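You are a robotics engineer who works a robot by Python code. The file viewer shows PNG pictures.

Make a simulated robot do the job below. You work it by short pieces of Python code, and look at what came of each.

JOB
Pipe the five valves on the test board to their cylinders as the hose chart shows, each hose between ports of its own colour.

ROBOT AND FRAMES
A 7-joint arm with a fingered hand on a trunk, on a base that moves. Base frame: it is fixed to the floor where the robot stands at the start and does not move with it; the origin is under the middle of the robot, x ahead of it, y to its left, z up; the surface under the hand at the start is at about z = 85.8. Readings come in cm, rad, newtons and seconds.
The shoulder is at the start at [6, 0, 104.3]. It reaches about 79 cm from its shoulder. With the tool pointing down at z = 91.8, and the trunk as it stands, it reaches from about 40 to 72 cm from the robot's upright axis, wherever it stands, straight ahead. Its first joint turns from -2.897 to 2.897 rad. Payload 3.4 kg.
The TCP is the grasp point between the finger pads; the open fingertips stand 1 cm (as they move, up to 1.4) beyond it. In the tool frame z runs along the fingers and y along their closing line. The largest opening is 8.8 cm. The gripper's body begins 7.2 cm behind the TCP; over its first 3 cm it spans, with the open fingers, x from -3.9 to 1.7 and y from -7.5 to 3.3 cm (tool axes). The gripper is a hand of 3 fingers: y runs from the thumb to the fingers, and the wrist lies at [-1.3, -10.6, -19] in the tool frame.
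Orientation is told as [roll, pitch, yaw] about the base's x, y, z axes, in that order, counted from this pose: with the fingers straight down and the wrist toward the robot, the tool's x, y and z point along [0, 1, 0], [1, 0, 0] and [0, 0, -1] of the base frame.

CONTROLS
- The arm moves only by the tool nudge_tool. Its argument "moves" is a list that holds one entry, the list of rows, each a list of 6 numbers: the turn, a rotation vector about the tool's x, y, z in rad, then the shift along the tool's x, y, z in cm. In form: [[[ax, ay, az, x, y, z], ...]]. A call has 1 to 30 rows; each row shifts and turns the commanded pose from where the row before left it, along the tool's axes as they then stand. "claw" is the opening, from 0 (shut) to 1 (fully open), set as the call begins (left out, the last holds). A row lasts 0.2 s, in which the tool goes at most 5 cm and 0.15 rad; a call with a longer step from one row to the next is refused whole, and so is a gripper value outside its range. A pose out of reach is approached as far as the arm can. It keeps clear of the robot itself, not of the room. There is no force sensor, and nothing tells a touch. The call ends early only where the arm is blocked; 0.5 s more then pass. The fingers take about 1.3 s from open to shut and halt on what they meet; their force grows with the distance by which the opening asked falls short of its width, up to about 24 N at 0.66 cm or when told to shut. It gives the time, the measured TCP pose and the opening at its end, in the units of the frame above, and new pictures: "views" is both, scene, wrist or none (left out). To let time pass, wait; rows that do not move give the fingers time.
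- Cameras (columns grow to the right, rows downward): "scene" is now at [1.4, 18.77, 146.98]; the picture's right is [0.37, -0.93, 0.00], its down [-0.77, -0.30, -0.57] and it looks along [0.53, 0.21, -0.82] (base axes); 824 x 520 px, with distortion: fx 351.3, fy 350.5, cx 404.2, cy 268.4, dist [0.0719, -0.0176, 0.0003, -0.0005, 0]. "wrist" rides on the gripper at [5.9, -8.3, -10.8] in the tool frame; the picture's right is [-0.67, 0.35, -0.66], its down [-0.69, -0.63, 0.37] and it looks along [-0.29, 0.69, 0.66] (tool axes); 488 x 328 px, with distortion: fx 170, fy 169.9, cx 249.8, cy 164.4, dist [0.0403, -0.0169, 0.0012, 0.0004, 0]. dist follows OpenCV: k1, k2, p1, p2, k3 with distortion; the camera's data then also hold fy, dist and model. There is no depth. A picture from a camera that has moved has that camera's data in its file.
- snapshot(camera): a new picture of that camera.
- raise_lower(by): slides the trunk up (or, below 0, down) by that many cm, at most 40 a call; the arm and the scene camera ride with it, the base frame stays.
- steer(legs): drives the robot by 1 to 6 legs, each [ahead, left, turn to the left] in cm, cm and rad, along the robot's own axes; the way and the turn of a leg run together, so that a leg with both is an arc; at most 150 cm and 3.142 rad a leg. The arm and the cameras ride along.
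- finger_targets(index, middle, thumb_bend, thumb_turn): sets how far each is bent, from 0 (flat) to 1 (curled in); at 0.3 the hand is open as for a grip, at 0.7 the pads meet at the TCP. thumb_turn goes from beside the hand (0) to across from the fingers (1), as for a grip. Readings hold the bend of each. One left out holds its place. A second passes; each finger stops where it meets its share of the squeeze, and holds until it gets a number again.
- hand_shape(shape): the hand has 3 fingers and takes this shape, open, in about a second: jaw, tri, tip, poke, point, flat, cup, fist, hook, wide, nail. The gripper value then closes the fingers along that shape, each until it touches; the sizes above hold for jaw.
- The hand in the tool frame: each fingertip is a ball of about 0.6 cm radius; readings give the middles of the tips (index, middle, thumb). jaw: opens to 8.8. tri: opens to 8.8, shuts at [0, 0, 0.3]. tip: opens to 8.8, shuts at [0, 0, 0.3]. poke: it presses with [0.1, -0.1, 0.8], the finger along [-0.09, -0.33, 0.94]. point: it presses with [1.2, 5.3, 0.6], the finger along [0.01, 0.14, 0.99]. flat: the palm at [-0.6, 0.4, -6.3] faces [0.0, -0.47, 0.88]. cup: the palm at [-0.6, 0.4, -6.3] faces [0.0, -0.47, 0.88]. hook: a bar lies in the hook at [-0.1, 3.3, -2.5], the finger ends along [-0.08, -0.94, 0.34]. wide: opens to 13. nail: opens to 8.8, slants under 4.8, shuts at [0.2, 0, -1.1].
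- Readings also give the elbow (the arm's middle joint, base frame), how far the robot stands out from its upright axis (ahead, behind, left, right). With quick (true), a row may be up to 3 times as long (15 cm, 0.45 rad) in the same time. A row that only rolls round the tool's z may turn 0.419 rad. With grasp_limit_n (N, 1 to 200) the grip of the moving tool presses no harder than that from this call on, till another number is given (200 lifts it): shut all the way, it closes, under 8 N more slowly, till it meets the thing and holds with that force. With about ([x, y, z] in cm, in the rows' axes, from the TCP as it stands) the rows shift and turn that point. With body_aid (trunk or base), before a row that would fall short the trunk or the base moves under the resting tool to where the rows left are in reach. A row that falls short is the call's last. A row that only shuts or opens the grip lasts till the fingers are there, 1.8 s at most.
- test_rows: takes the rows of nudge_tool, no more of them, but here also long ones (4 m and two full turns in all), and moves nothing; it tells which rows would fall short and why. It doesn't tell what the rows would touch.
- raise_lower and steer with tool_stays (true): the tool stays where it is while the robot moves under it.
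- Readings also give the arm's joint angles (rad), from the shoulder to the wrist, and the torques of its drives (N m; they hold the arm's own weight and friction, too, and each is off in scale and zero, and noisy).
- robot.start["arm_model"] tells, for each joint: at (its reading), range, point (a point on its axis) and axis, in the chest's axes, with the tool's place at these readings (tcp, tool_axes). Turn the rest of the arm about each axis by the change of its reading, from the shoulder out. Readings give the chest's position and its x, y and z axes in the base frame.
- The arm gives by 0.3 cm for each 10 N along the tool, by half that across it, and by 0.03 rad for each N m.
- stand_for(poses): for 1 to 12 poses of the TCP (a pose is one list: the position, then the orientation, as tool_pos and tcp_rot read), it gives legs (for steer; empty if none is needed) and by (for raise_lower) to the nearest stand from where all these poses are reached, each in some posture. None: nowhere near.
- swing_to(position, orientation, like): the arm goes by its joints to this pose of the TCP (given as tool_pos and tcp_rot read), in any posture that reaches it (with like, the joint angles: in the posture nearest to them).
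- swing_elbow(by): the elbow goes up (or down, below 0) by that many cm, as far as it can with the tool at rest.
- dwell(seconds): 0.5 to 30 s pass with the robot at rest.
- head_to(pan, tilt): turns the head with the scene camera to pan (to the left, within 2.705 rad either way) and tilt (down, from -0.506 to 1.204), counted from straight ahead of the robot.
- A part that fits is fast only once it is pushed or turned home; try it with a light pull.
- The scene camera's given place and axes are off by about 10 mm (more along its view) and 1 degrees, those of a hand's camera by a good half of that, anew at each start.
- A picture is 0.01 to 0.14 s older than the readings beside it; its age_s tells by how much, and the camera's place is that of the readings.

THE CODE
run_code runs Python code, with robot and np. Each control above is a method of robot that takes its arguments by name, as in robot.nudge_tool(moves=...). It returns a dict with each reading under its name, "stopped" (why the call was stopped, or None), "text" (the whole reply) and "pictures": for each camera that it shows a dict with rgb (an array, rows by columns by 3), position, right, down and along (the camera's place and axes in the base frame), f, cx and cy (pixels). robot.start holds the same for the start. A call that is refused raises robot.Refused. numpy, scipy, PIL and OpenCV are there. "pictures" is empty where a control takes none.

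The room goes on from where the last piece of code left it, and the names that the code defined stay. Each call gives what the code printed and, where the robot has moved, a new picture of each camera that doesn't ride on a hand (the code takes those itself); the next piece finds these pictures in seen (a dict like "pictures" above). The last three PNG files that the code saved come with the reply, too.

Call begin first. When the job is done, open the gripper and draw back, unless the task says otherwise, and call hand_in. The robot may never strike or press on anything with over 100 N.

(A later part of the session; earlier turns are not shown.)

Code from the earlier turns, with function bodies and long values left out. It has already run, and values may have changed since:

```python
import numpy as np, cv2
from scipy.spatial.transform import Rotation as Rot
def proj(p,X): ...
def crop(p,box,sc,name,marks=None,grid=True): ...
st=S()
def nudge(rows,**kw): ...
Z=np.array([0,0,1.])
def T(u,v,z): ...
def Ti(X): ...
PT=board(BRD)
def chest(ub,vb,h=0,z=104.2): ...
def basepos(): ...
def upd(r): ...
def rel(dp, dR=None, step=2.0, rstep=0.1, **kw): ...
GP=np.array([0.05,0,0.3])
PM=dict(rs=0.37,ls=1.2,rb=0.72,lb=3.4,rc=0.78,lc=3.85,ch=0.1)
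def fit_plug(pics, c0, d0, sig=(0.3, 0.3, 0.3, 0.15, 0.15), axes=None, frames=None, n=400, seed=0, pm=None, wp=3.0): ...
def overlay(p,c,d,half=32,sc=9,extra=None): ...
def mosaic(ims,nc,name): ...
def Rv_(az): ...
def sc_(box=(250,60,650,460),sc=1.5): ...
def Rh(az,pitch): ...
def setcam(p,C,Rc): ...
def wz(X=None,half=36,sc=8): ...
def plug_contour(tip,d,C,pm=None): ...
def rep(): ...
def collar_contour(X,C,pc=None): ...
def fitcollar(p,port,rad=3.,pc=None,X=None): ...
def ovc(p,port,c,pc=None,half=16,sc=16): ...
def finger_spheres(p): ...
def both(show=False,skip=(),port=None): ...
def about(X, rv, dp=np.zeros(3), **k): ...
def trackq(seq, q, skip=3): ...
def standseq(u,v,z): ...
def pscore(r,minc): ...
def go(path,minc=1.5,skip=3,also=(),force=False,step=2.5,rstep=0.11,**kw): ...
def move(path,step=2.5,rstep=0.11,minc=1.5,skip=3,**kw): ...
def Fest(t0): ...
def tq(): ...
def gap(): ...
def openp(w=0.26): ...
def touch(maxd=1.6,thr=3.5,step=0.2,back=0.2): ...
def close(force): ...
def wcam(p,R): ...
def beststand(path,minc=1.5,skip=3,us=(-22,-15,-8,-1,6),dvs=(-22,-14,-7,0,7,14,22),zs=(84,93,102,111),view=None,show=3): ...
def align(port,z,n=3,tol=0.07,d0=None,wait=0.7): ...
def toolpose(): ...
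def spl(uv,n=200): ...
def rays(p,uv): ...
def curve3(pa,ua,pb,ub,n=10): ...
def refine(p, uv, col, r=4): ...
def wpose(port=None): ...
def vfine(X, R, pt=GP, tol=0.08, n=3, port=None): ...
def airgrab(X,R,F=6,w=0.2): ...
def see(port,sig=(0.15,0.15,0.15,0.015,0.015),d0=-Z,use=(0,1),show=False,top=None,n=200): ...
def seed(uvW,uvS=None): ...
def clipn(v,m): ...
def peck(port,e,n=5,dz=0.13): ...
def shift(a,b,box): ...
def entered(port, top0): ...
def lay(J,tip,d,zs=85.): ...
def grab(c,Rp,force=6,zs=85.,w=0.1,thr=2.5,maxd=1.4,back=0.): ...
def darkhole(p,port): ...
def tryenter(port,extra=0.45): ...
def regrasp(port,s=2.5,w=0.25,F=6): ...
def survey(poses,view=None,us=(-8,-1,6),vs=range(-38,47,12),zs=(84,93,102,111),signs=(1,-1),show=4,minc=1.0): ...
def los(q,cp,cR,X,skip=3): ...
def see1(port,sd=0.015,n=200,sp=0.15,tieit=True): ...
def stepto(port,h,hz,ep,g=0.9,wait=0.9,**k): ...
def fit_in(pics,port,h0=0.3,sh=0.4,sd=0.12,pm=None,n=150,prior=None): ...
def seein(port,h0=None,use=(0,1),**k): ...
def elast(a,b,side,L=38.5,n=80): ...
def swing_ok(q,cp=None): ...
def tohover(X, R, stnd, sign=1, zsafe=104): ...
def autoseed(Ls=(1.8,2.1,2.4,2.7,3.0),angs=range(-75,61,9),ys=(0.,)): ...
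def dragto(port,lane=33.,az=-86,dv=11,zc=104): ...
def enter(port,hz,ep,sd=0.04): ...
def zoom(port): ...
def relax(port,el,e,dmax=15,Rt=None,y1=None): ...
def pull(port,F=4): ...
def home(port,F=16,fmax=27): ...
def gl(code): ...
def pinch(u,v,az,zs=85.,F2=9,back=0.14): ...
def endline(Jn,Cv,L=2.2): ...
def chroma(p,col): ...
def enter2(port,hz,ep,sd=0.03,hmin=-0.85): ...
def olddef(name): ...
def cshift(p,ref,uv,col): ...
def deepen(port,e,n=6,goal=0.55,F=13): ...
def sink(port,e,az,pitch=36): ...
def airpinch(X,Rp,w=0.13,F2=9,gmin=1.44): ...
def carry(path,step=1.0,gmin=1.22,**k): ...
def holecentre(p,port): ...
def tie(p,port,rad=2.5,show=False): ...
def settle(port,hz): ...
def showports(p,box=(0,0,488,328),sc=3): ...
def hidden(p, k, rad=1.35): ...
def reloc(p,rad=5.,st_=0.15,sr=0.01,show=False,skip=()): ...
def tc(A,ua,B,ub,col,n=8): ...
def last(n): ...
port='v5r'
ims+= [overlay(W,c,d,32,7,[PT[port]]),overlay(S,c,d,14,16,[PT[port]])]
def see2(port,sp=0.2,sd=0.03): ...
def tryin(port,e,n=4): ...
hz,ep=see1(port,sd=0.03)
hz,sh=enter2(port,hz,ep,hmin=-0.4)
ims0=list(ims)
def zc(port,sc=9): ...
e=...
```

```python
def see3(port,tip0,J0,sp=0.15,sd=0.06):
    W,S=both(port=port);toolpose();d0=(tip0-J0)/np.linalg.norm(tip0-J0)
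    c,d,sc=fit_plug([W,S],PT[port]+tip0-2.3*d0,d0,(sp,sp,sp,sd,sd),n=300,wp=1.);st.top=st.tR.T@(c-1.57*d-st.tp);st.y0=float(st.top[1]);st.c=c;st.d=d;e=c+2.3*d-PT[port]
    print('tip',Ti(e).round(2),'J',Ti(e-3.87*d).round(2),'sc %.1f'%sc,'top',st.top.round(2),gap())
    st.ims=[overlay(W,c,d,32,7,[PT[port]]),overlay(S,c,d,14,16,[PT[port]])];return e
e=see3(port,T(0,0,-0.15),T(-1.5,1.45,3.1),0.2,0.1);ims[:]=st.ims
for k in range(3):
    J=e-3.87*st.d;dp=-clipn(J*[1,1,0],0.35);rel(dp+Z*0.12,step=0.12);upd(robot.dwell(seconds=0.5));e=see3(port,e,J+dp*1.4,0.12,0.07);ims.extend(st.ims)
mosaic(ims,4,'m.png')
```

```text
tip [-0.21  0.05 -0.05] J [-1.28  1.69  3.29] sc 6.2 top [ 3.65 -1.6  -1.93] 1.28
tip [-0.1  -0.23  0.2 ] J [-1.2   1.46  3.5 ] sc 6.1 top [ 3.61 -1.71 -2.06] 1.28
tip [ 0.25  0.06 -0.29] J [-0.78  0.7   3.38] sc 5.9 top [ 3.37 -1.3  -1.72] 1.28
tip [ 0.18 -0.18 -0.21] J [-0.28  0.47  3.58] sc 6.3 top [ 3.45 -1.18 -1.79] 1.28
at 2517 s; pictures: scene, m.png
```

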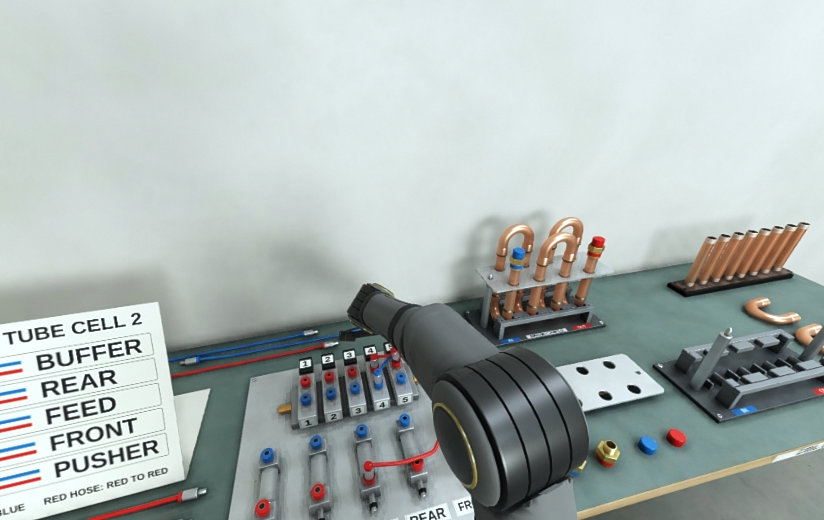

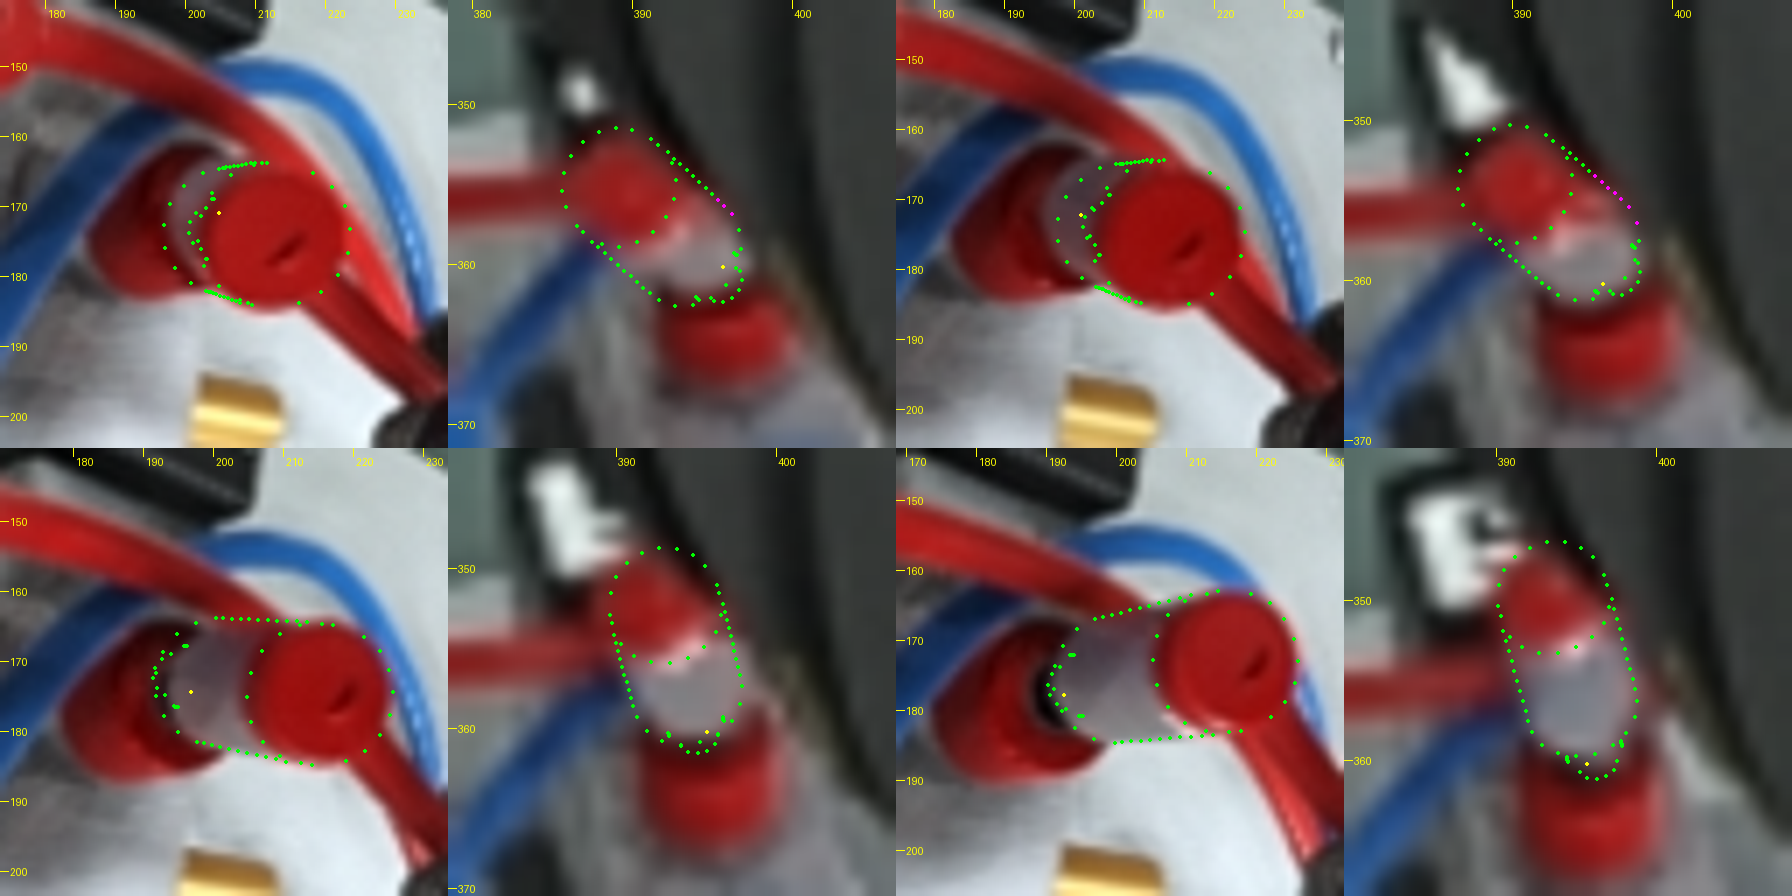

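```python
ims[:]=[]
for k in range(4):
    J=e-3.87*st.d;dp=-clipn(J*[1,1,0]-e*[1,1,0]*0.8,0.22)*0.7;rel(dp-Z*0.05,step=0.1);upd(robot.dwell(seconds=0.5));e=see3(port,e,J+dp*1.2,0.12,0.05);ims.extend([zc(port,11),st.ims[1]])
mosaic(ims,4,'m.png')
```

```text
tip [ 0.17 -0.16 -0.21] J [-0.22  0.4   3.6 ] sc 6.4 top [ 3.46 -1.2  -1.9 ] 1.28
tip [ 0.15 -0.14 -0.2 ] J [-0.1   0.11  3.66] sc 6.6 top [ 3.38 -1.11 -1.93] 1.28
tip [ 0.16 -0.15 -0.15] J [-0.05  0.02  3.71] sc 6.9 top [ 3.3  -1.07 -2.06] 1.28
tip [ 0.15 -0.17 -0.08] J [ 0.13 -0.1   3.79] sc 6.9 top [ 3.29 -1.03 -2.1 ] 1.28
at 2522 s; pictures: scene, m.png
```

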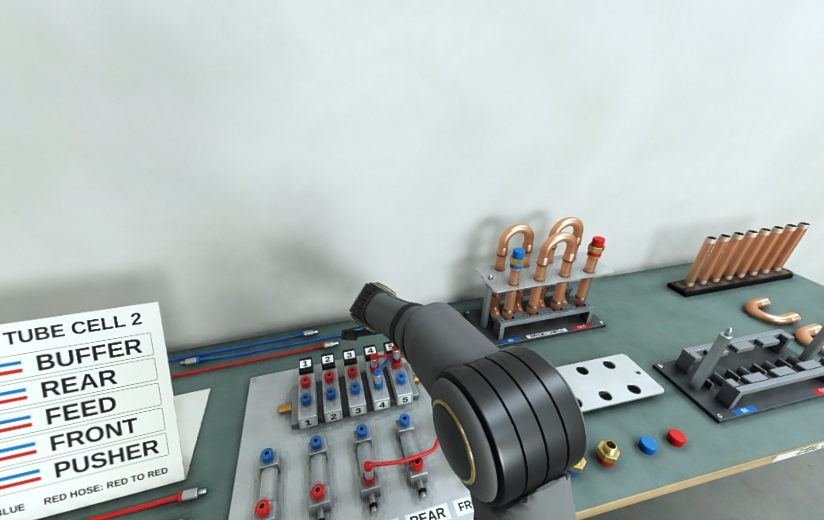

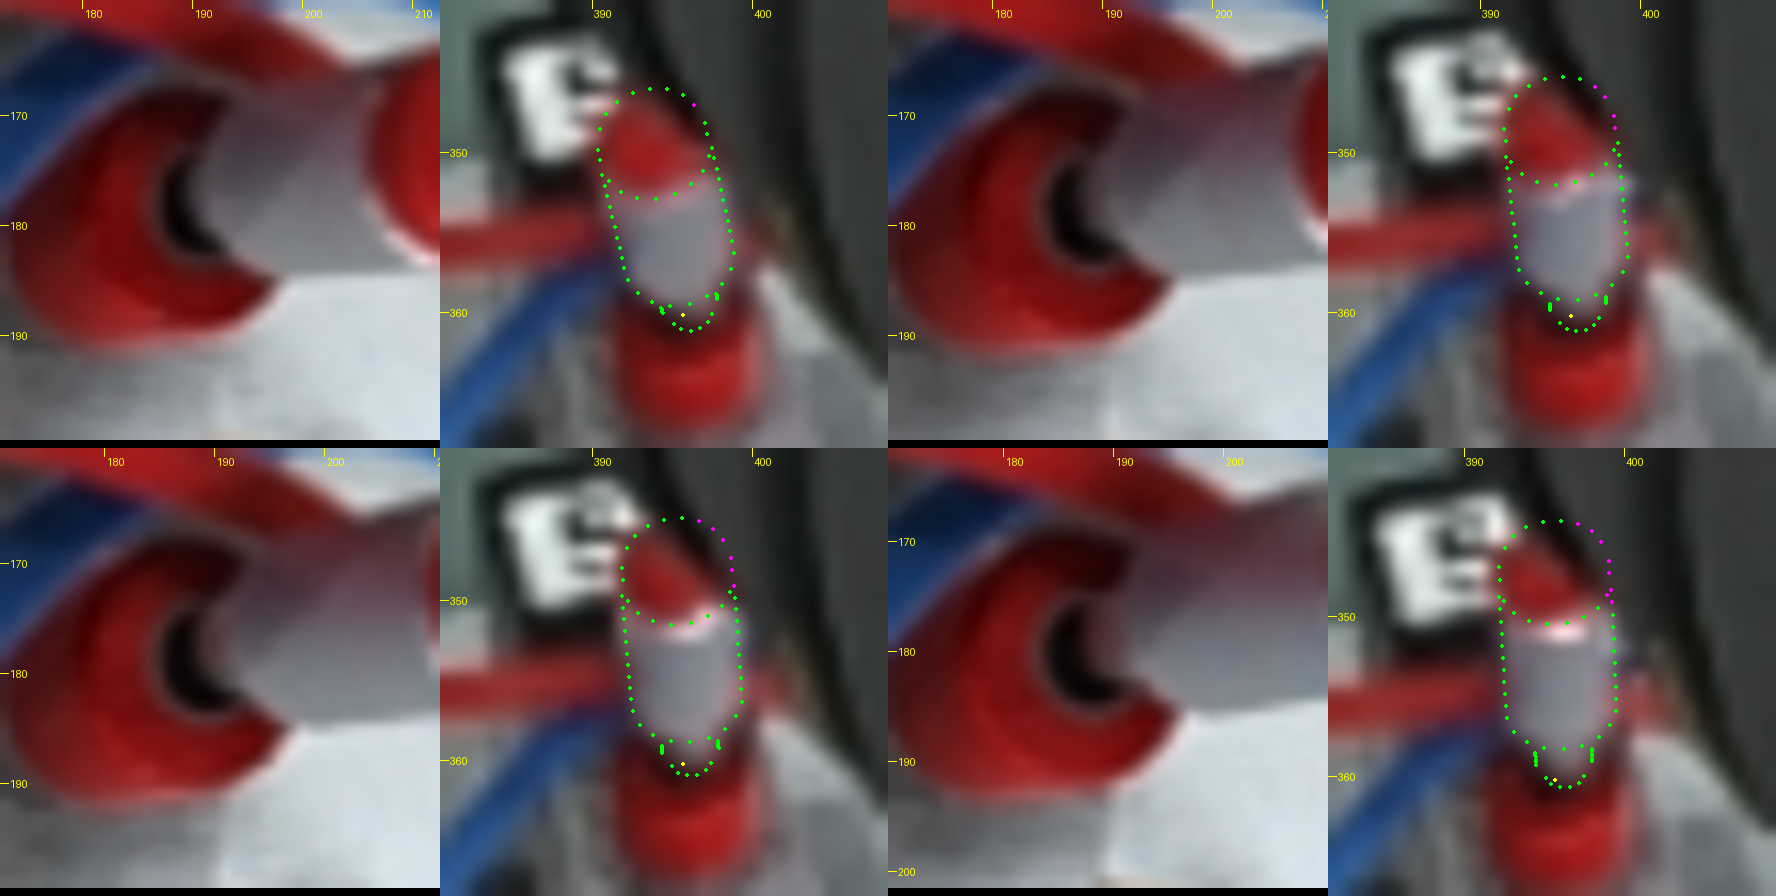

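```python
ims[:]=[];st.t0=tq()
def arcstep(port,e,de,tgt,Rt=None,g=0.6,dz=0):
    J=e-3.87*st.d;r=st.tp+st.tR@GP-(PT[port]+J);L=np.linalg.norm(r);e0=np.arcsin(r[2]/L);e1=e0-np.radians(de);h=r*[1,1,0]/np.hypot(r[0],r[1]);r1=L*(np.cos(e1)*h+np.sin(e1)*Z)
    dp=r1-r+clipn(tgt-J*[1,1,0],0.3)*g-Z*dz
    if Rt is None: rel(dp,step=0.12)
    else: about(st.fp+st.fR@GP,Rot.from_matrix(Rt@st.R.T).as_rotvec(),dp,step=0.12,rstep=0.02)
    upd(robot.dwell(seconds=0.5));print('el %.0f L %.2f'%(np.degrees(e1),L),Ti(Fest(st.t0)).round(1),end=' ');return see3(port,e,J+(tgt-J*[1,1,0])*0.5,0.12,0.06)
for k in range(5):
    e=arcstep(port,e,5,T(0.25,-0.25,0),Rh(58,15+3*(k+1)));ims.extend([zc(port,9),st.ims[1].resize((360,360))])
    if np.linalg.norm((e-3.87*st.d)[:2])>0.9: break
mosaic(ims,5,'m.png')
```

```text
el -26 L 4.16 [ 0.8 -0.2 -0.8] tip [ 0.31 -0.25  0.02] J [ 0.19 -0.17  3.89] sc 6.2 top [ 2.94 -1.12 -2.67] 1.28
el -32 L 4.29 [ 0.8 -0.2 -0.7] tip [0.14 0.04 0.53] J [0.18 0.4  4.39] sc 4.8 top [ 2.71 -1.41 -3.69] 1.28
el -39 L 5.00 [ 1.2 -0.2 -1.1] tip [ 0.13 -0.03  0.17] J [ 0.55 -0.49  3.99] sc 4.8 top [ 2.   -0.7  -3.54] 1.28
el -44 L 4.36 [ 1.4 -0.2 -1.8] weak tie 3.9 tip [ 0.16 -0.31 -0.01] J [ 0.04 -0.45  3.85] sc 5.7 top [ 1.28 -0.8  -3.52] 1.3900000000000001
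el -49 L 4.09 [ 1.5 -0.3 -1.5] weak tie 3.4 tip [ 0.15 -0.19  0.05] J [ 0.37 -0.37  3.91] sc 5.6 top [ 0.73 -0.56 -3.61] 1.3900000000000001
at 2531 s; pictures: scene, m.png
```

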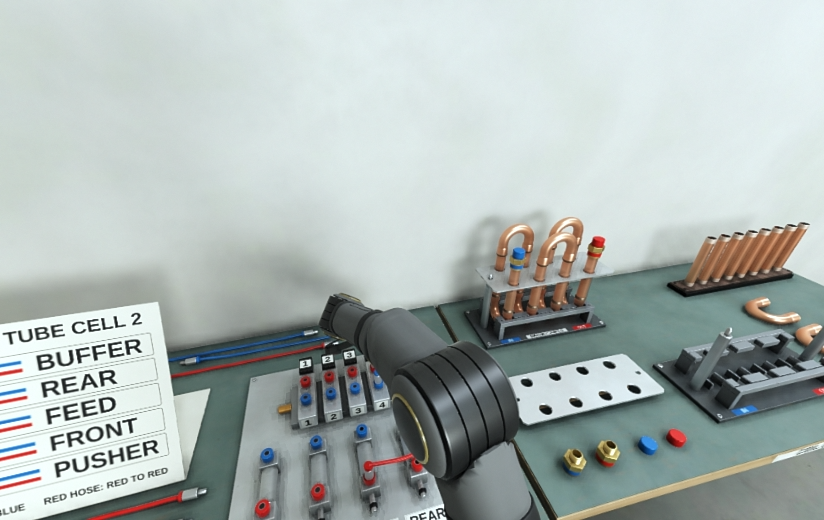

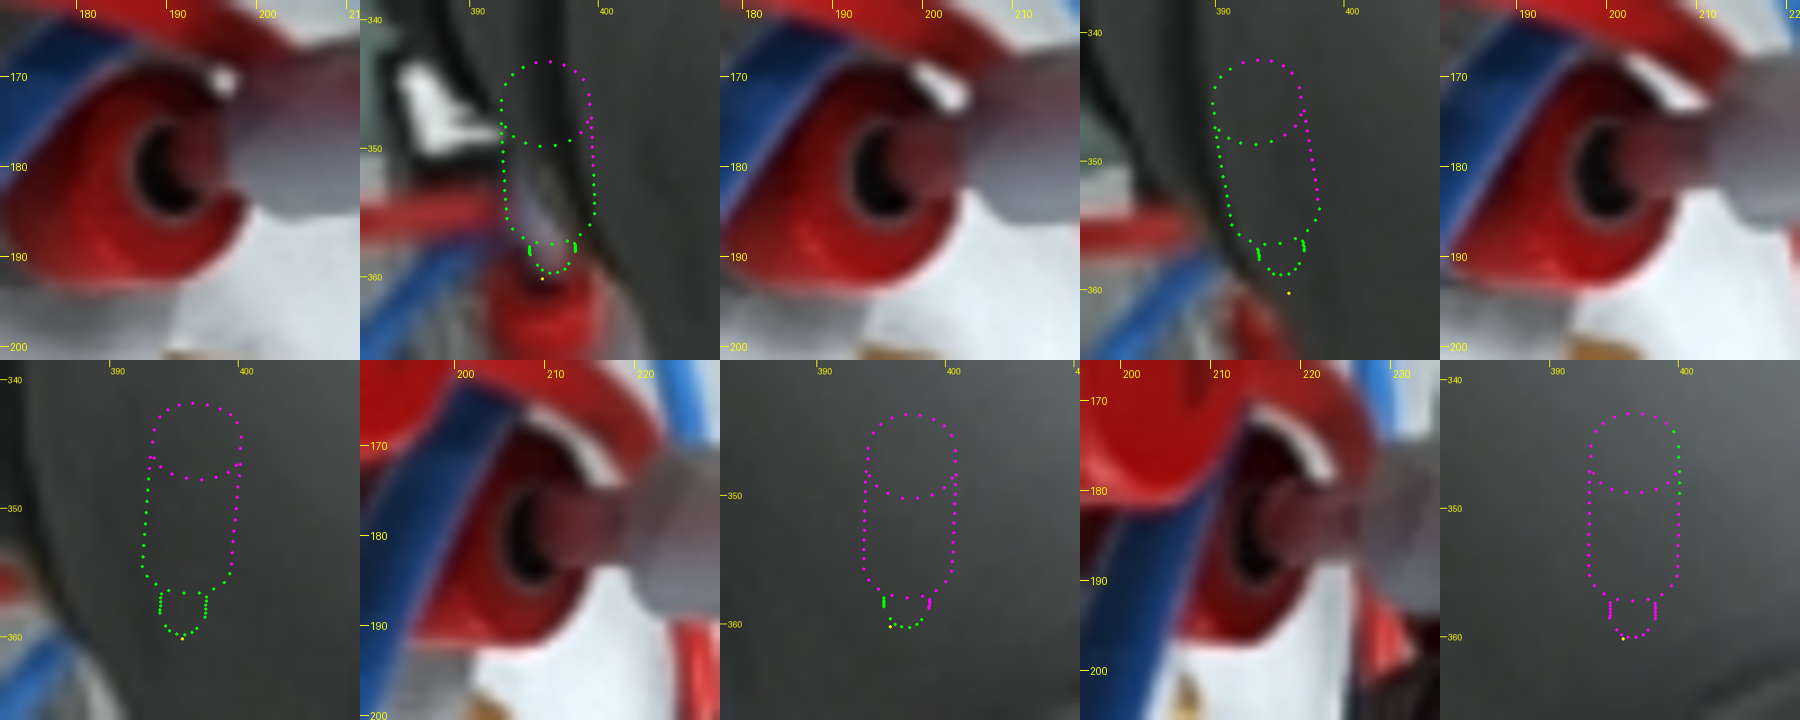

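```python
wpose();print(list(st.W.get('m',[])),Ti(st.tp).round(2),st.r['fingertips']);ims[:]=[crop(st.W,(180,130,300,240),8,None,proj(st.W,PT[port])),crop(st.W,(60,60,400,328),2.8,None)];mosaic(ims,2,'m.png');last('plug_contour');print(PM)
```

```text
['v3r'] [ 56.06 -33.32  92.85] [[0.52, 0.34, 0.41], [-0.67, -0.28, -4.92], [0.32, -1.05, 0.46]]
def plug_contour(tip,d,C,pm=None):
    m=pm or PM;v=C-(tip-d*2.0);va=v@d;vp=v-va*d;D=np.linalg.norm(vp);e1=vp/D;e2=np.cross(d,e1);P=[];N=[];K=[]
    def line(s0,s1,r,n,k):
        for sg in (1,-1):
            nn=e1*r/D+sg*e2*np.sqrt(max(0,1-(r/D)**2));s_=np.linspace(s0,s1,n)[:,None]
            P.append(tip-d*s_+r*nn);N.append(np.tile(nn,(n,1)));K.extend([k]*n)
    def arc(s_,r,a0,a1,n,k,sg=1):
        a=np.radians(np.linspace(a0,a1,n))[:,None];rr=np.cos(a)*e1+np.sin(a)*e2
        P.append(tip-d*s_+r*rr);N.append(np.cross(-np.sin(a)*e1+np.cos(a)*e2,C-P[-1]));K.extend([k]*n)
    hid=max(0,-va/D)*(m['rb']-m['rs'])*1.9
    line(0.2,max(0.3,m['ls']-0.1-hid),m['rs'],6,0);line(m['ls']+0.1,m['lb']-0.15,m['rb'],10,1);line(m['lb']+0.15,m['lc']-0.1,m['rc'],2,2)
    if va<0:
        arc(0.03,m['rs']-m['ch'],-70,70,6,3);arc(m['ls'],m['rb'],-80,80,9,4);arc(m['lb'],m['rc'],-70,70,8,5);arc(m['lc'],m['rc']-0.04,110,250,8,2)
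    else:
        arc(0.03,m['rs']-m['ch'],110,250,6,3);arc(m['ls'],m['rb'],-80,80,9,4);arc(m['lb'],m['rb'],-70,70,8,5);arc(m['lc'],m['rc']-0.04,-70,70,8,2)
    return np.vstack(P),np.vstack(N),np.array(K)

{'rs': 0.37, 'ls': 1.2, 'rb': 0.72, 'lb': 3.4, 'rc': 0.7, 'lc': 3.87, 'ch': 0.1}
at 2531 s; pictures: m.png
```

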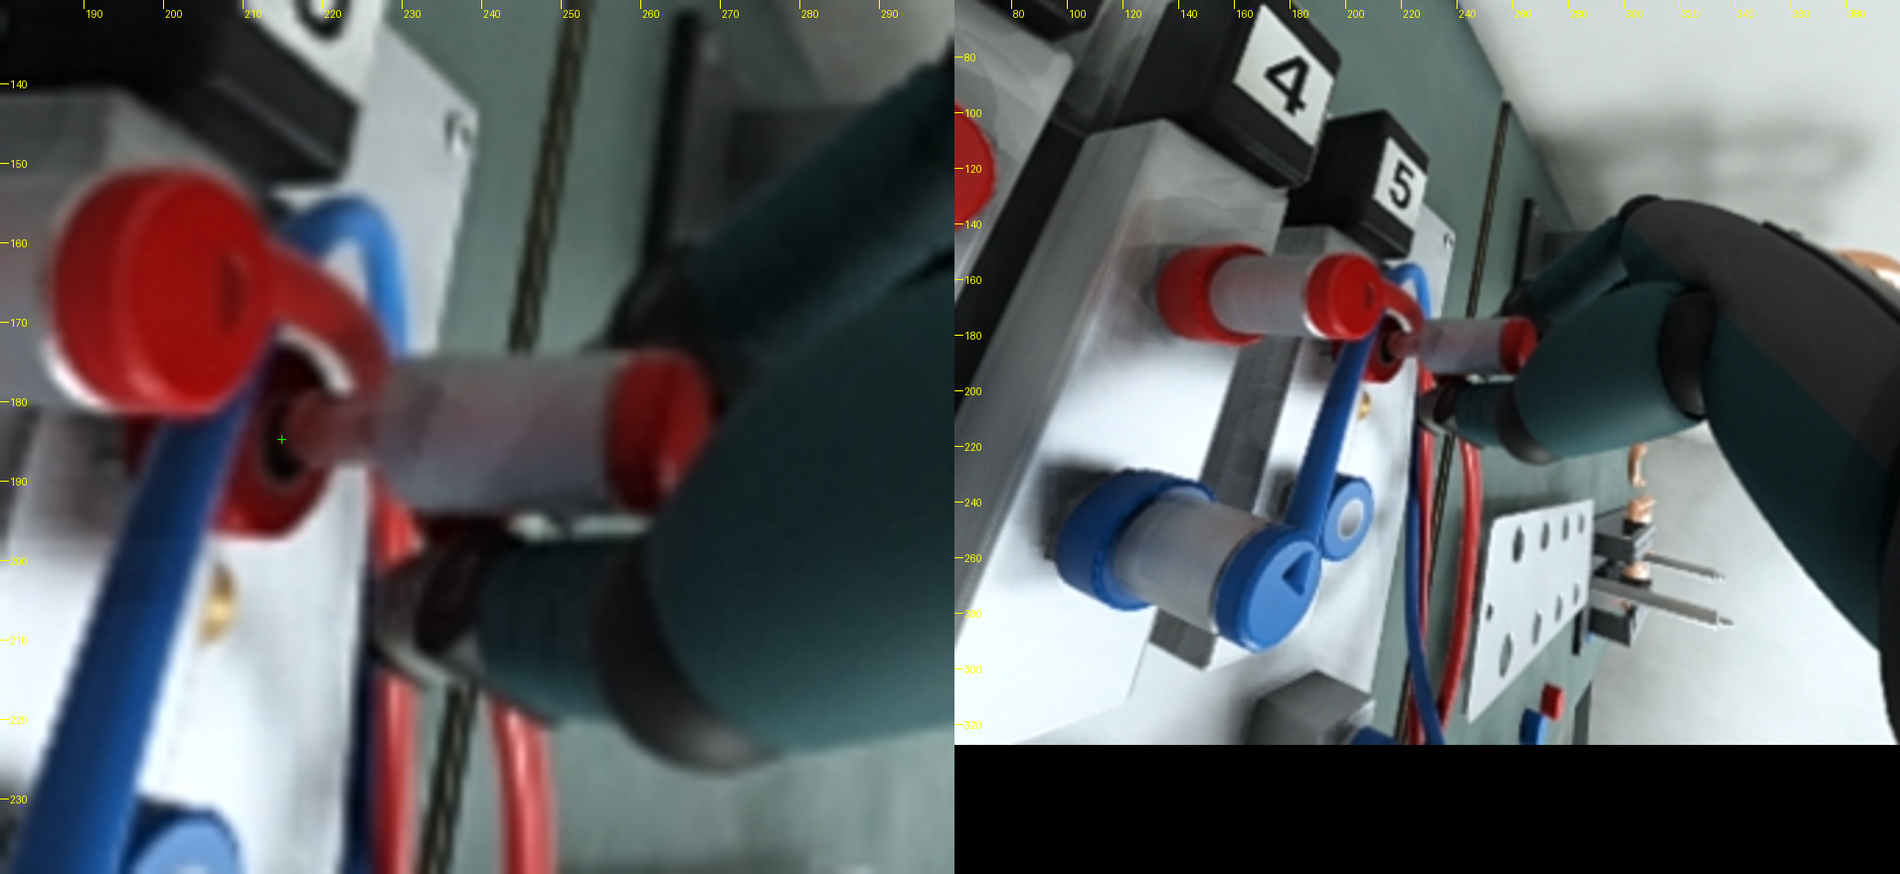

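```python
J=PT[port]+T(0.3,-0.3,3.83);P=st.tp+st.tR@GP;r=P-J;L=np.linalg.norm(r);print(Ti(r),L)
h=r*[1,1,0]/np.hypot(r[0],r[1]);e0=np.degrees(np.arcsin(r[2]/L));ims[:]=[]
for el,pt in ((-35,25),(-20,19),(-5,15),(10,15)):
    r1=4.2*(np.cos(np.radians(el))*h+np.sin(np.radians(el))*Z) if el<0 else 4.2*h+Z*0.9
    about(st.fp+st.fR@GP,Rot.from_matrix(Rh(58,pt)@st.R.T).as_rotvec(),r1-r,step=0.3,rstep=0.03);r=r1;wpose();ims.append(crop(st.W,(150,130,290,230),3.3,None));print(gap())
upd(robot.dwell(seconds=0.8));wpose(port);autoseed(Ls=(3.9,4.2,4.5),ys=(-1.2,-0.8,-0.4));e=see2(port,0.3,0.05);mosaic(ims+st.ims,4,'m.png')
```

```text
[-0.777 -2.482 -3.004] 3.9736491029839183
1.3900000000000001
1.3900000000000001
1.3900000000000001
1.3900000000000001
seed [ 3.76 -0.77 -1.83] sc 5.1 L 4.35
stereo tip [ 0.25 -0.2   2.19] d [-0.03 -0.  ] sc 5.2 top [ 3.86 -0.91 -2.11]
at 2541 s; pictures: scene, m.png
```

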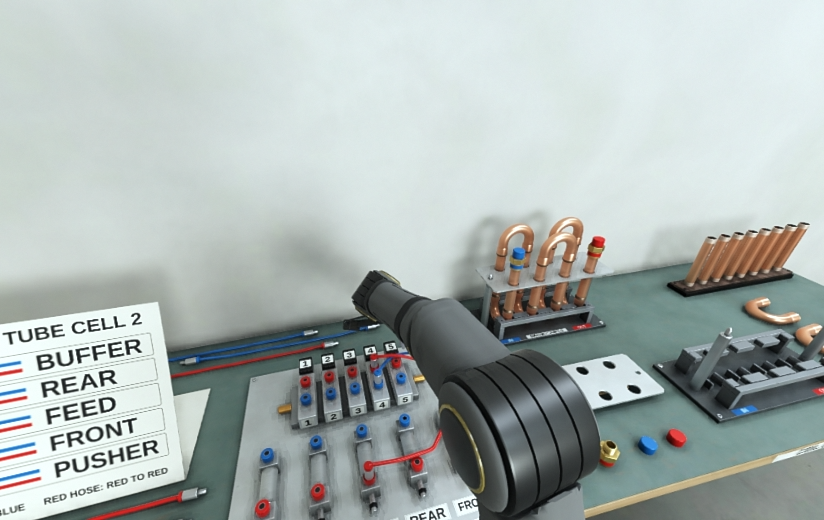

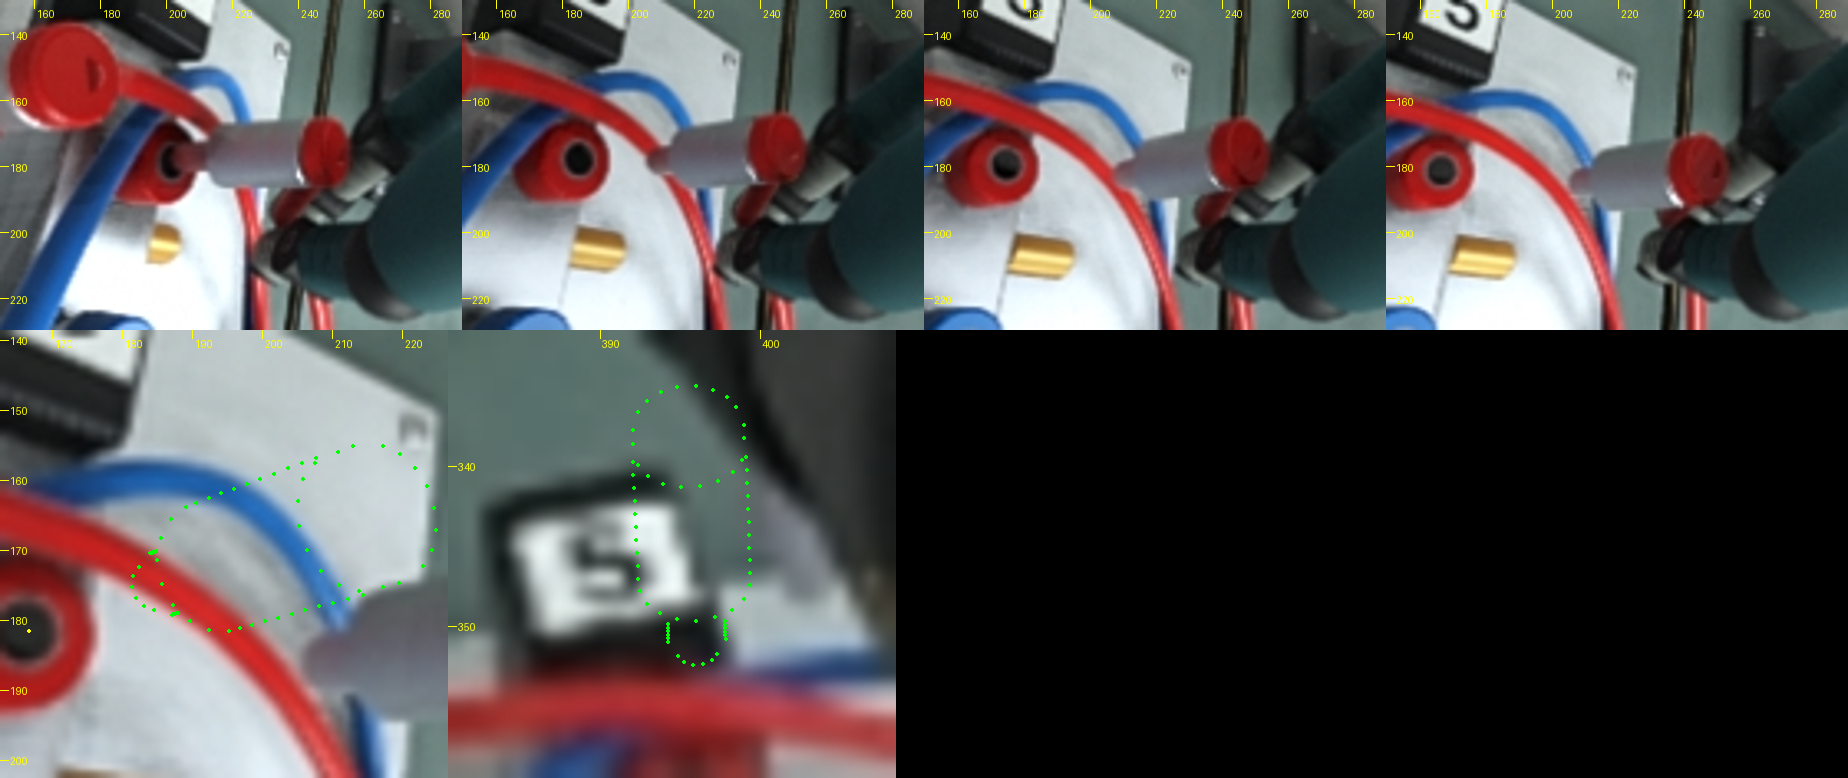

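```python
wpose(port);autoseed(Ls=(3.9,4.2,4.5),angs=range(-72,-35,5),ys=(-1.2,-0.8,-0.4));st.y0=float(st.top[1]);hz,ep=see1(port,sd=0.03);ims[:]=st.ims
tip=st.c+2.3*st.d;print(Ti(tip-PT[port]).round(2))
rel((PT[port]+Z*2.2-tip),step=0.4);upd(robot.dwell(seconds=1.));hz,ep=see1(port,sd=0.03);ims+=st.ims;ims.append(sc_((360,310,440,390),5.6));mosaic(ims,3,'m.png')
```

```text
seed [ 1.87 -1.08 -3.26] sc 5.5 L 4.15
h 3.71 plane err [ 0.37 -4.27] d [-0.02  0.05] sc 5.5 top [ 1.87 -1.08 -3.28] yfree -1.05
[-0.69 -1.33  3.71]
h 2.69 plane err [ 1.26 -1.99] d [0.01 0.01] sc 6.4 top [ 2.17 -1.08 -3.82] yfree -0.81
at 2544 s; pictures: scene, m.png
```

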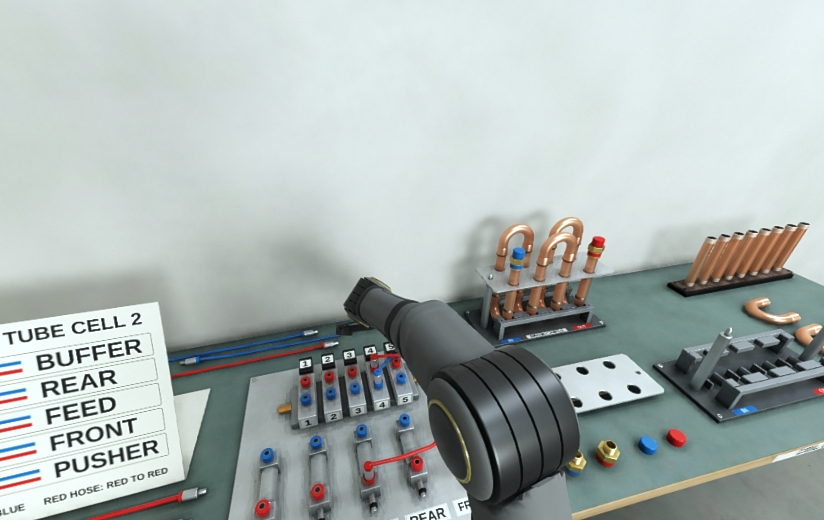

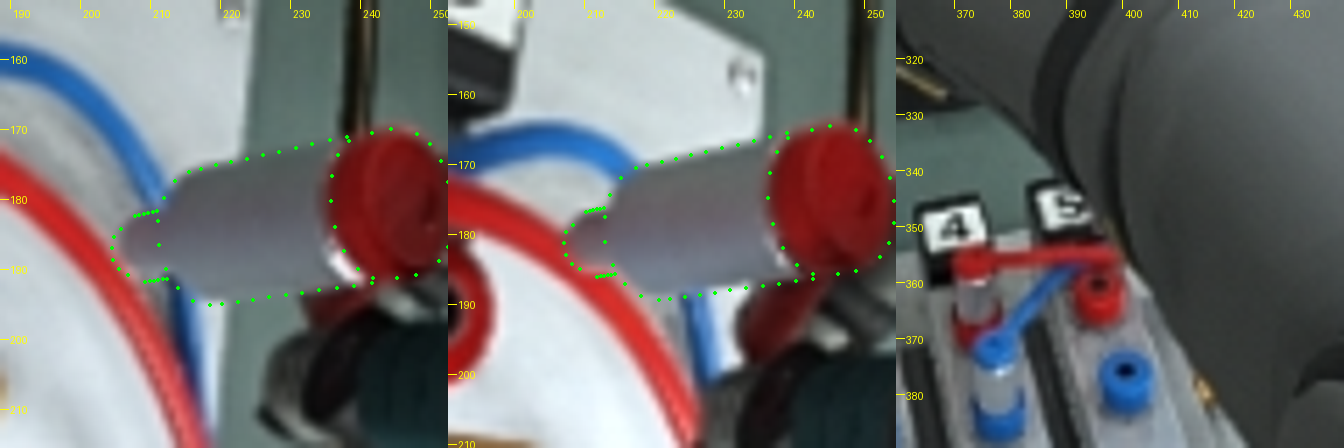

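```python
tip=st.c+2.3*st.d;Pg=st.p+(PT[port]+Z*0.3-tip)
b=basepos();out=[]
for u in (-10,-4,2,6):
  for v in (-38,-32,-26,-20):
    for z in (84,88,92,96,100):
        cp,cR=chest(u,v,0,z);r=trackq(standseq(u,v,z)+[(Pg,st.R,cp,cR)],st.q,3)
        if r is None: continue
        l=min(los(r[3][-1],cp,cR,PT[port]+Z*k)[0] for k in (0.5,3.5));out.append((round(l,1),(u,v,z),round(r[0],2),round(r[1],2),r[2],r[3][-1].round(2)))
out.sort(key=lambda x:-x[0])
for o in out[:14]: print(o)
print([o for o in out if o[1]==(2,-32,100)])
```

```text
(np.float64(-1.5), (6, -32, 88), np.float64(0.72), np.float64(0.9), (4.2, 'valves', 3), array([-0.18,  0.1 ,  0.01,  1.65, -0.67,  1.12,  0.88]))
(np.float64(-1.6), (6, -32, 84), np.float64(0.72), np.float64(0.9), (4.2, 'valves', 3), array([-0.18,  0.1 ,  0.01,  1.52, -0.64,  1.22,  0.79]))
(np.float64(-1.6), (6, -26, 84), np.float64(0.69), np.float64(0.79), (4.2, 'valves', 3), array([-0.06,  0.08, -0.03,  1.55, -0.59,  1.12,  0.65]))
(np.float64(-1.6), (6, -26, 88), np.float64(0.69), np.float64(0.79), (4.2, 'valves', 3), array([-0.06,  0.08, -0.04,  1.67, -0.63,  1.02,  0.73]))
(np.float64(-1.7), (6, -38, 84), np.float64(0.61), np.float64(0.97), (4.2, 'valves', 3), array([-0.28,  0.16,  0.06,  1.44, -0.68,  1.33,  0.92]))
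(np.float64(-1.7), (6, -38, 88), np.float64(0.71), np.float64(0.97), (4.2, 'valves', 3), array([-0.29,  0.16,  0.06,  1.57, -0.7 ,  1.23,  1.  ]))
(np.float64(-1.7), (6, -32, 92), np.float64(0.72), np.float64(0.9), (4.2, 'valves', 3), array([-0.18,  0.12,  0.  ,  1.75, -0.72,  1.02,  0.97]))
(np.float64(-1.7), (6, -26, 92), np.float64(0.69), np.float64(0.79), (4.2, 'valves', 3), array([-0.07,  0.1 , -0.04,  1.78, -0.68,  0.92,  0.83]))
(np.float64(-1.8), (6, -38, 92), np.float64(0.79), np.float64(0.97), (4.2, 'valves', 3), array([-0.29,  0.18,  0.05,  1.68, -0.74,  1.14,  1.09]))
(np.float64(-1.8), (6, -32, 96), np.float64(0.72), np.float64(0.9), (4.2, 'valves', 3), array([-0.19,  0.16, -0.  ,  1.84, -0.77,  0.93,  1.07]))
(np.float64(-1.8), (6, -26, 96), np.float64(0.69), np.float64(0.79), (4.2, 'valves', 3), array([-0.07,  0.14, -0.05,  1.86, -0.74,  0.82,  0.93]))
(np.float64(-1.8), (6, -20, 84), np.float64(0.7), np.float64(0.69), (4.2, 'valves', 3), array([ 0.07,  0.09, -0.07,  1.53, -0.52,  1.04,  0.49]))
(np.float64(-1.8), (6, -20, 88), np.float64(0.7), np.float64(0.69), (4.2, 'valves', 3), array([ 0.07,  0.09, -0.07,  1.66, -0.56,  0.93,  0.57]))
(np.float64(-1.8), (6, -20, 92), np.float64(0.7), np.float64(0.69), (4.2, 'valves', 3), array([ 0.06,  0.11, -0.08,  1.76, -0.62,  0.82,  0.66]))
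[(np.float64(-2.1), (2, -32, 100), np.float64(0.85), np.float64(0.87), (4.2, 'valves', 3), array([-0.18,  0.35, -0.02,  1.71, -0.8 ,  0.87,  1.11]))]
at 2544 s; pictures: none, as the robot has not moved
```

```python
st.y0=-0.9;ims[:]=[];hz,ep=see1(port,sd=0.03)
hz,ep=stepto(port,1.8,hz,ep,g=1.0,wait=1.2,sd=0.03);print(holecentre(st.W,port));hz,ep=stepto(port,1.3,hz,ep,g=1.0,wait=1.2,sd=0.03);mosaic(ims,3,'m.png');print(Ti(st.tp),gap())
```

```text
h 2.38 plane err [ 1.26 -2.  ] d [ 0.02 -0.01] sc 6.3 top [ 2.11 -0.9  -3.48] yfree -0.96
h 1.92 plane err [ 0.24 -0.02] d [0.02 0.01] sc 6.3 top [ 2.16 -0.9  -3.68] yfree -0.71
(array([-0.771, -0.244]), np.float64(0.16491574048995972))
h 1.40 plane err [0.1  0.02] d [0.03 0.01] sc 6.6 top [ 2.26 -0.9  -3.74] yfree -0.72
[ 55.093 -32.642  93.946] 1.3900000000000001
at 2551 s; pictures: scene, m.png
```

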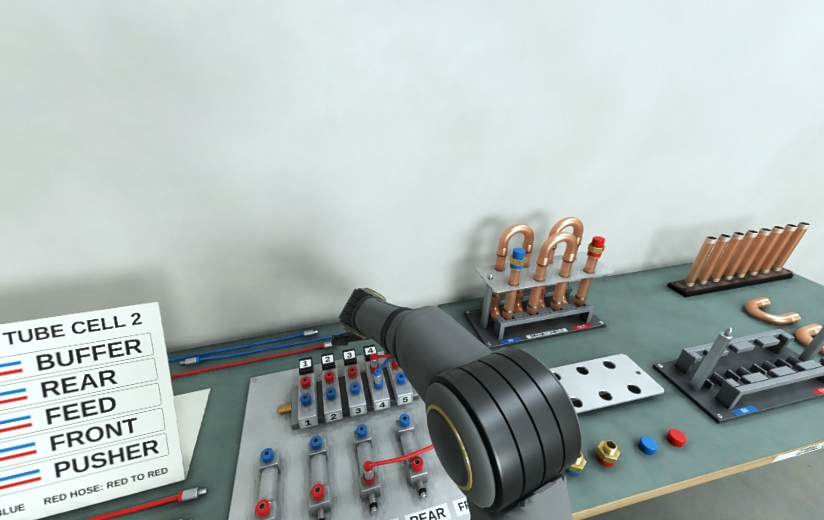

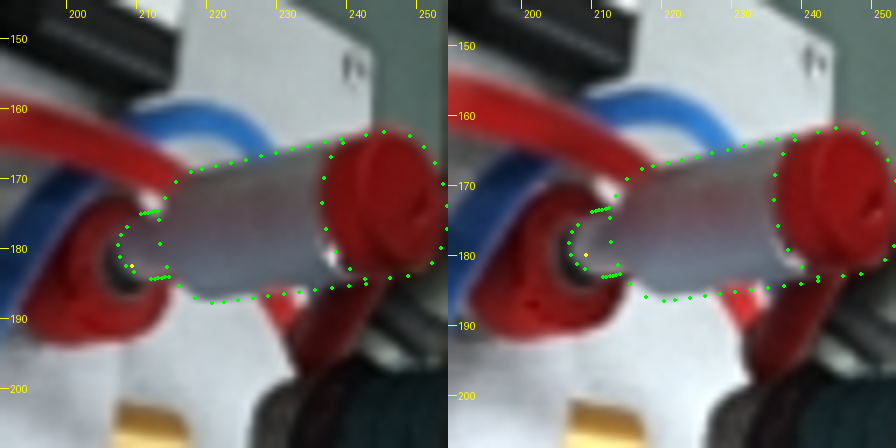

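```python
st.y0=-0.8;hz,ep=see1(port,sd=0.03);hz,sh=enter2(port,hz,ep,hmin=-1.0);print(gap(),Ti(st.tp))
```

```text
h 1.25 plane err [0.1  0.01] d [0.02 0.01] sc 6.5 top [ 2.24 -0.8  -3.61] yfree -0.71
h 0.92 plane err [ 0.04 -0.01] d [0.03 0.  ] sc 6.7 top [ 2.3  -0.8  -3.72] yfree -0.60
weak tie 4.5 h 0.67 plane err [0.1 0. ] d [ 0.02 -0.01] sc 6.0 top [ 2.37 -0.8  -3.86] yfree -0.46
weak tie 4.5 (0.61, [0.06, 0.03], [0.0, 0.0])
(0.4, [0.03, 0.03], [-0.2, 0.2])
(0.3, [0.1, -0.01], [1.2, 2.2])
dark 0.03
1.3900000000000001 [ 55.36  -33.528  92.825]
at 2561 s; pictures: scene, m.png
```

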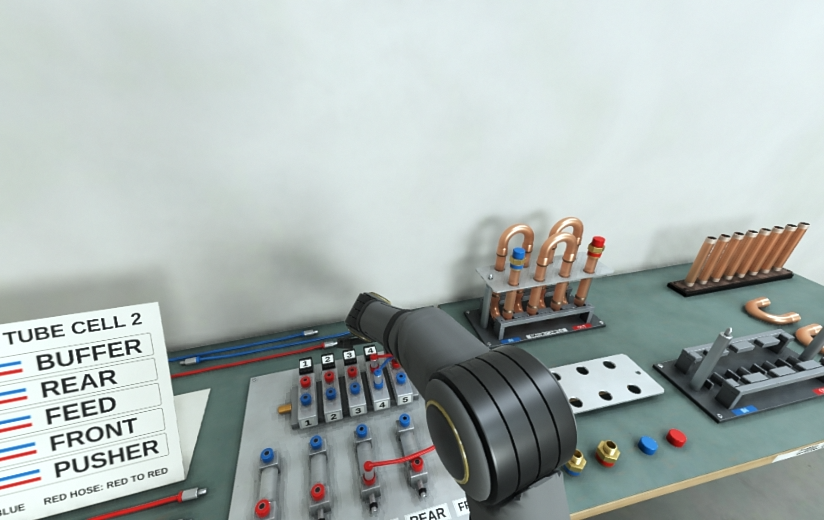

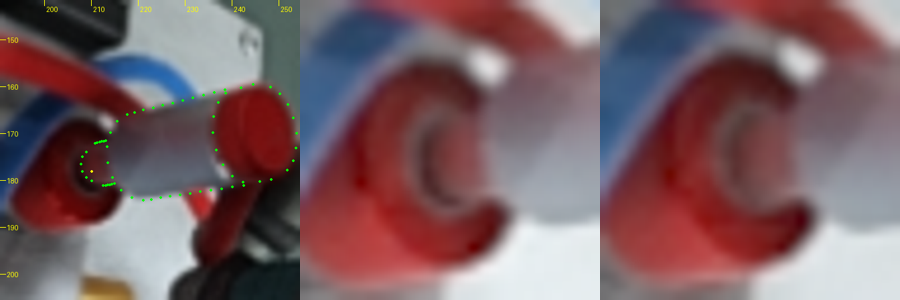

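```python
last('fit_in');st.held=False
for h0 in (0.0,0.15,0.3): e=seein(port,h0,sh=0.02,sd=0.06)
e=seein(port,0.15,sh=0.2,sd=0.06);ims[:]=st.ims+[crop(st.W,(192,160,232,200),14,None)];mosaic(ims,3,'m.png');st.held=True
```

```text
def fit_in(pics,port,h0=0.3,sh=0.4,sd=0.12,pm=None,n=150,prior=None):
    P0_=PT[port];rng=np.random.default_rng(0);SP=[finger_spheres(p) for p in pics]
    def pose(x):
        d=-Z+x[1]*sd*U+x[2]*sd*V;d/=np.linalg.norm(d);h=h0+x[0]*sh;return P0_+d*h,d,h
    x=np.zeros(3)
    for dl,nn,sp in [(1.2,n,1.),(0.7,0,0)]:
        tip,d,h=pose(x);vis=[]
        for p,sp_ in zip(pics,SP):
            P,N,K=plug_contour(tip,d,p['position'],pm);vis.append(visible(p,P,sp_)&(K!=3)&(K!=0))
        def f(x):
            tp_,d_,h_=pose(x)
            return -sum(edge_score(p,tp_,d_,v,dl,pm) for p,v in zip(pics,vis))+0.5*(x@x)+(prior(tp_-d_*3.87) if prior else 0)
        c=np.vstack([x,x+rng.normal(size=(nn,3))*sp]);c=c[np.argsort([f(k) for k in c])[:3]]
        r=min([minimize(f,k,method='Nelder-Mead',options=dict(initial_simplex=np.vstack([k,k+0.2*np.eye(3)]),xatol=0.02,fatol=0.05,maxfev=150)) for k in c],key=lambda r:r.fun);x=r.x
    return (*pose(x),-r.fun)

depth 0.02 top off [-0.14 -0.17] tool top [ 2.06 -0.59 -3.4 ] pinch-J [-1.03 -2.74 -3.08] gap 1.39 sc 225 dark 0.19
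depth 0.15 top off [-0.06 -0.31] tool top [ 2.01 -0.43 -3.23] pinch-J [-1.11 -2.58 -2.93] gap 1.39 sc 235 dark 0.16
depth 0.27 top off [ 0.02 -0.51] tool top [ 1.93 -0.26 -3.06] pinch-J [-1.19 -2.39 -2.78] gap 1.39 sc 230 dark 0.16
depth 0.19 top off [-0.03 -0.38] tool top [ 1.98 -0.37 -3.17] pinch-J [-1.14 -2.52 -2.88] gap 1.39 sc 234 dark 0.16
at 2562 s; pictures: m.png
```

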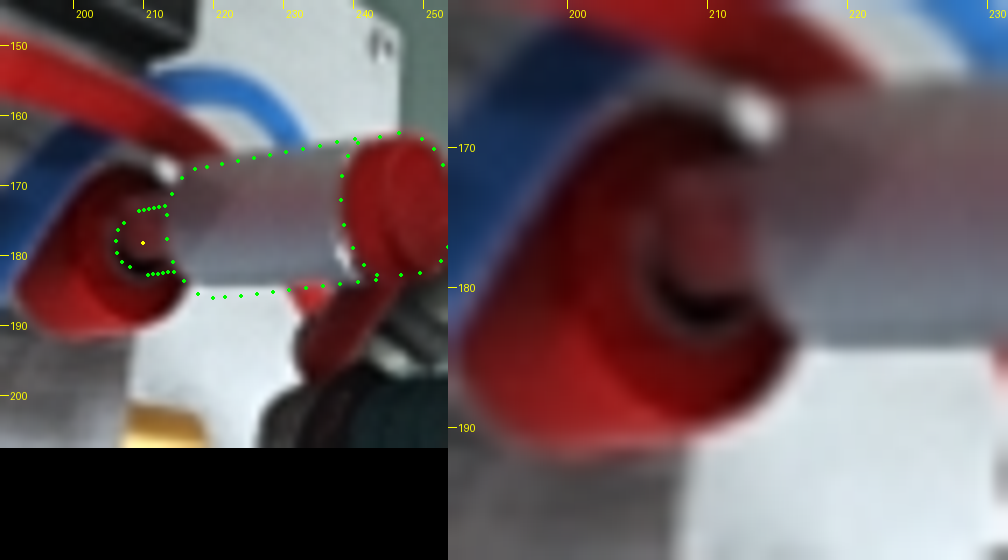

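```python
def tipfit(port,h=-0.04):
    # mono fit with the tip's height known
    wpose(port);W=st.W;top=st.tp+st.tR@st.top
    c,d,sc=fit_plug([W],top-Z*1.57,-Z,(0.2,0.2,0.2,0.05,0.05),n=250,wp=1.);tip=c+2.3*d;r=(tip-W['position']);r/=np.linalg.norm(r);s=(PT[port][2]+h-tip[2])/r[2]
    st.ims=[overlay(W,c,d,32,7,[PT[port]])];tip=tip+r*s;top=tip-3.87*d;st.top=st.tR.T@(top-st.tp);st.y0=float(st.top[1]);st.d=d
    print('tip',Ti(tip-PT[port]).round(2),'J',Ti(top-PT[port]).round(2),'top',st.top.round(2),'free h %.2f'%(h-s*r[2]),'sc %.1f'%sc);return tip-PT[port]
e=tipfit(port);ims[:]=st.ims
nudge([[0]*6]*2,claw=0.,grasp_limit_n=12);rel(Z*0.45,step=0.15);upd(robot.dwell(seconds=1.));print(gap());hz,ep=see1(port,sd=0.04);ims+=st.ims;print(Ti(st.c+2.3*st.d-PT[port]).round(2));mosaic(ims,3,'m.png')
```

```text
tip [ 0.15  0.21 -0.04] J [-0.18 -0.26  3.79] top [ 1.98 -0.57 -3.32] free h -0.07 sc 6.0
1.32
h 0.57 plane err [ 0.32 -0.38] d [ 0.01 -0.01] sc 6.7 top [ 2.35 -0.57 -3.68] yfree -0.18
[0.11 0.08 0.57]
at 2565 s; pictures: scene, m.png
```

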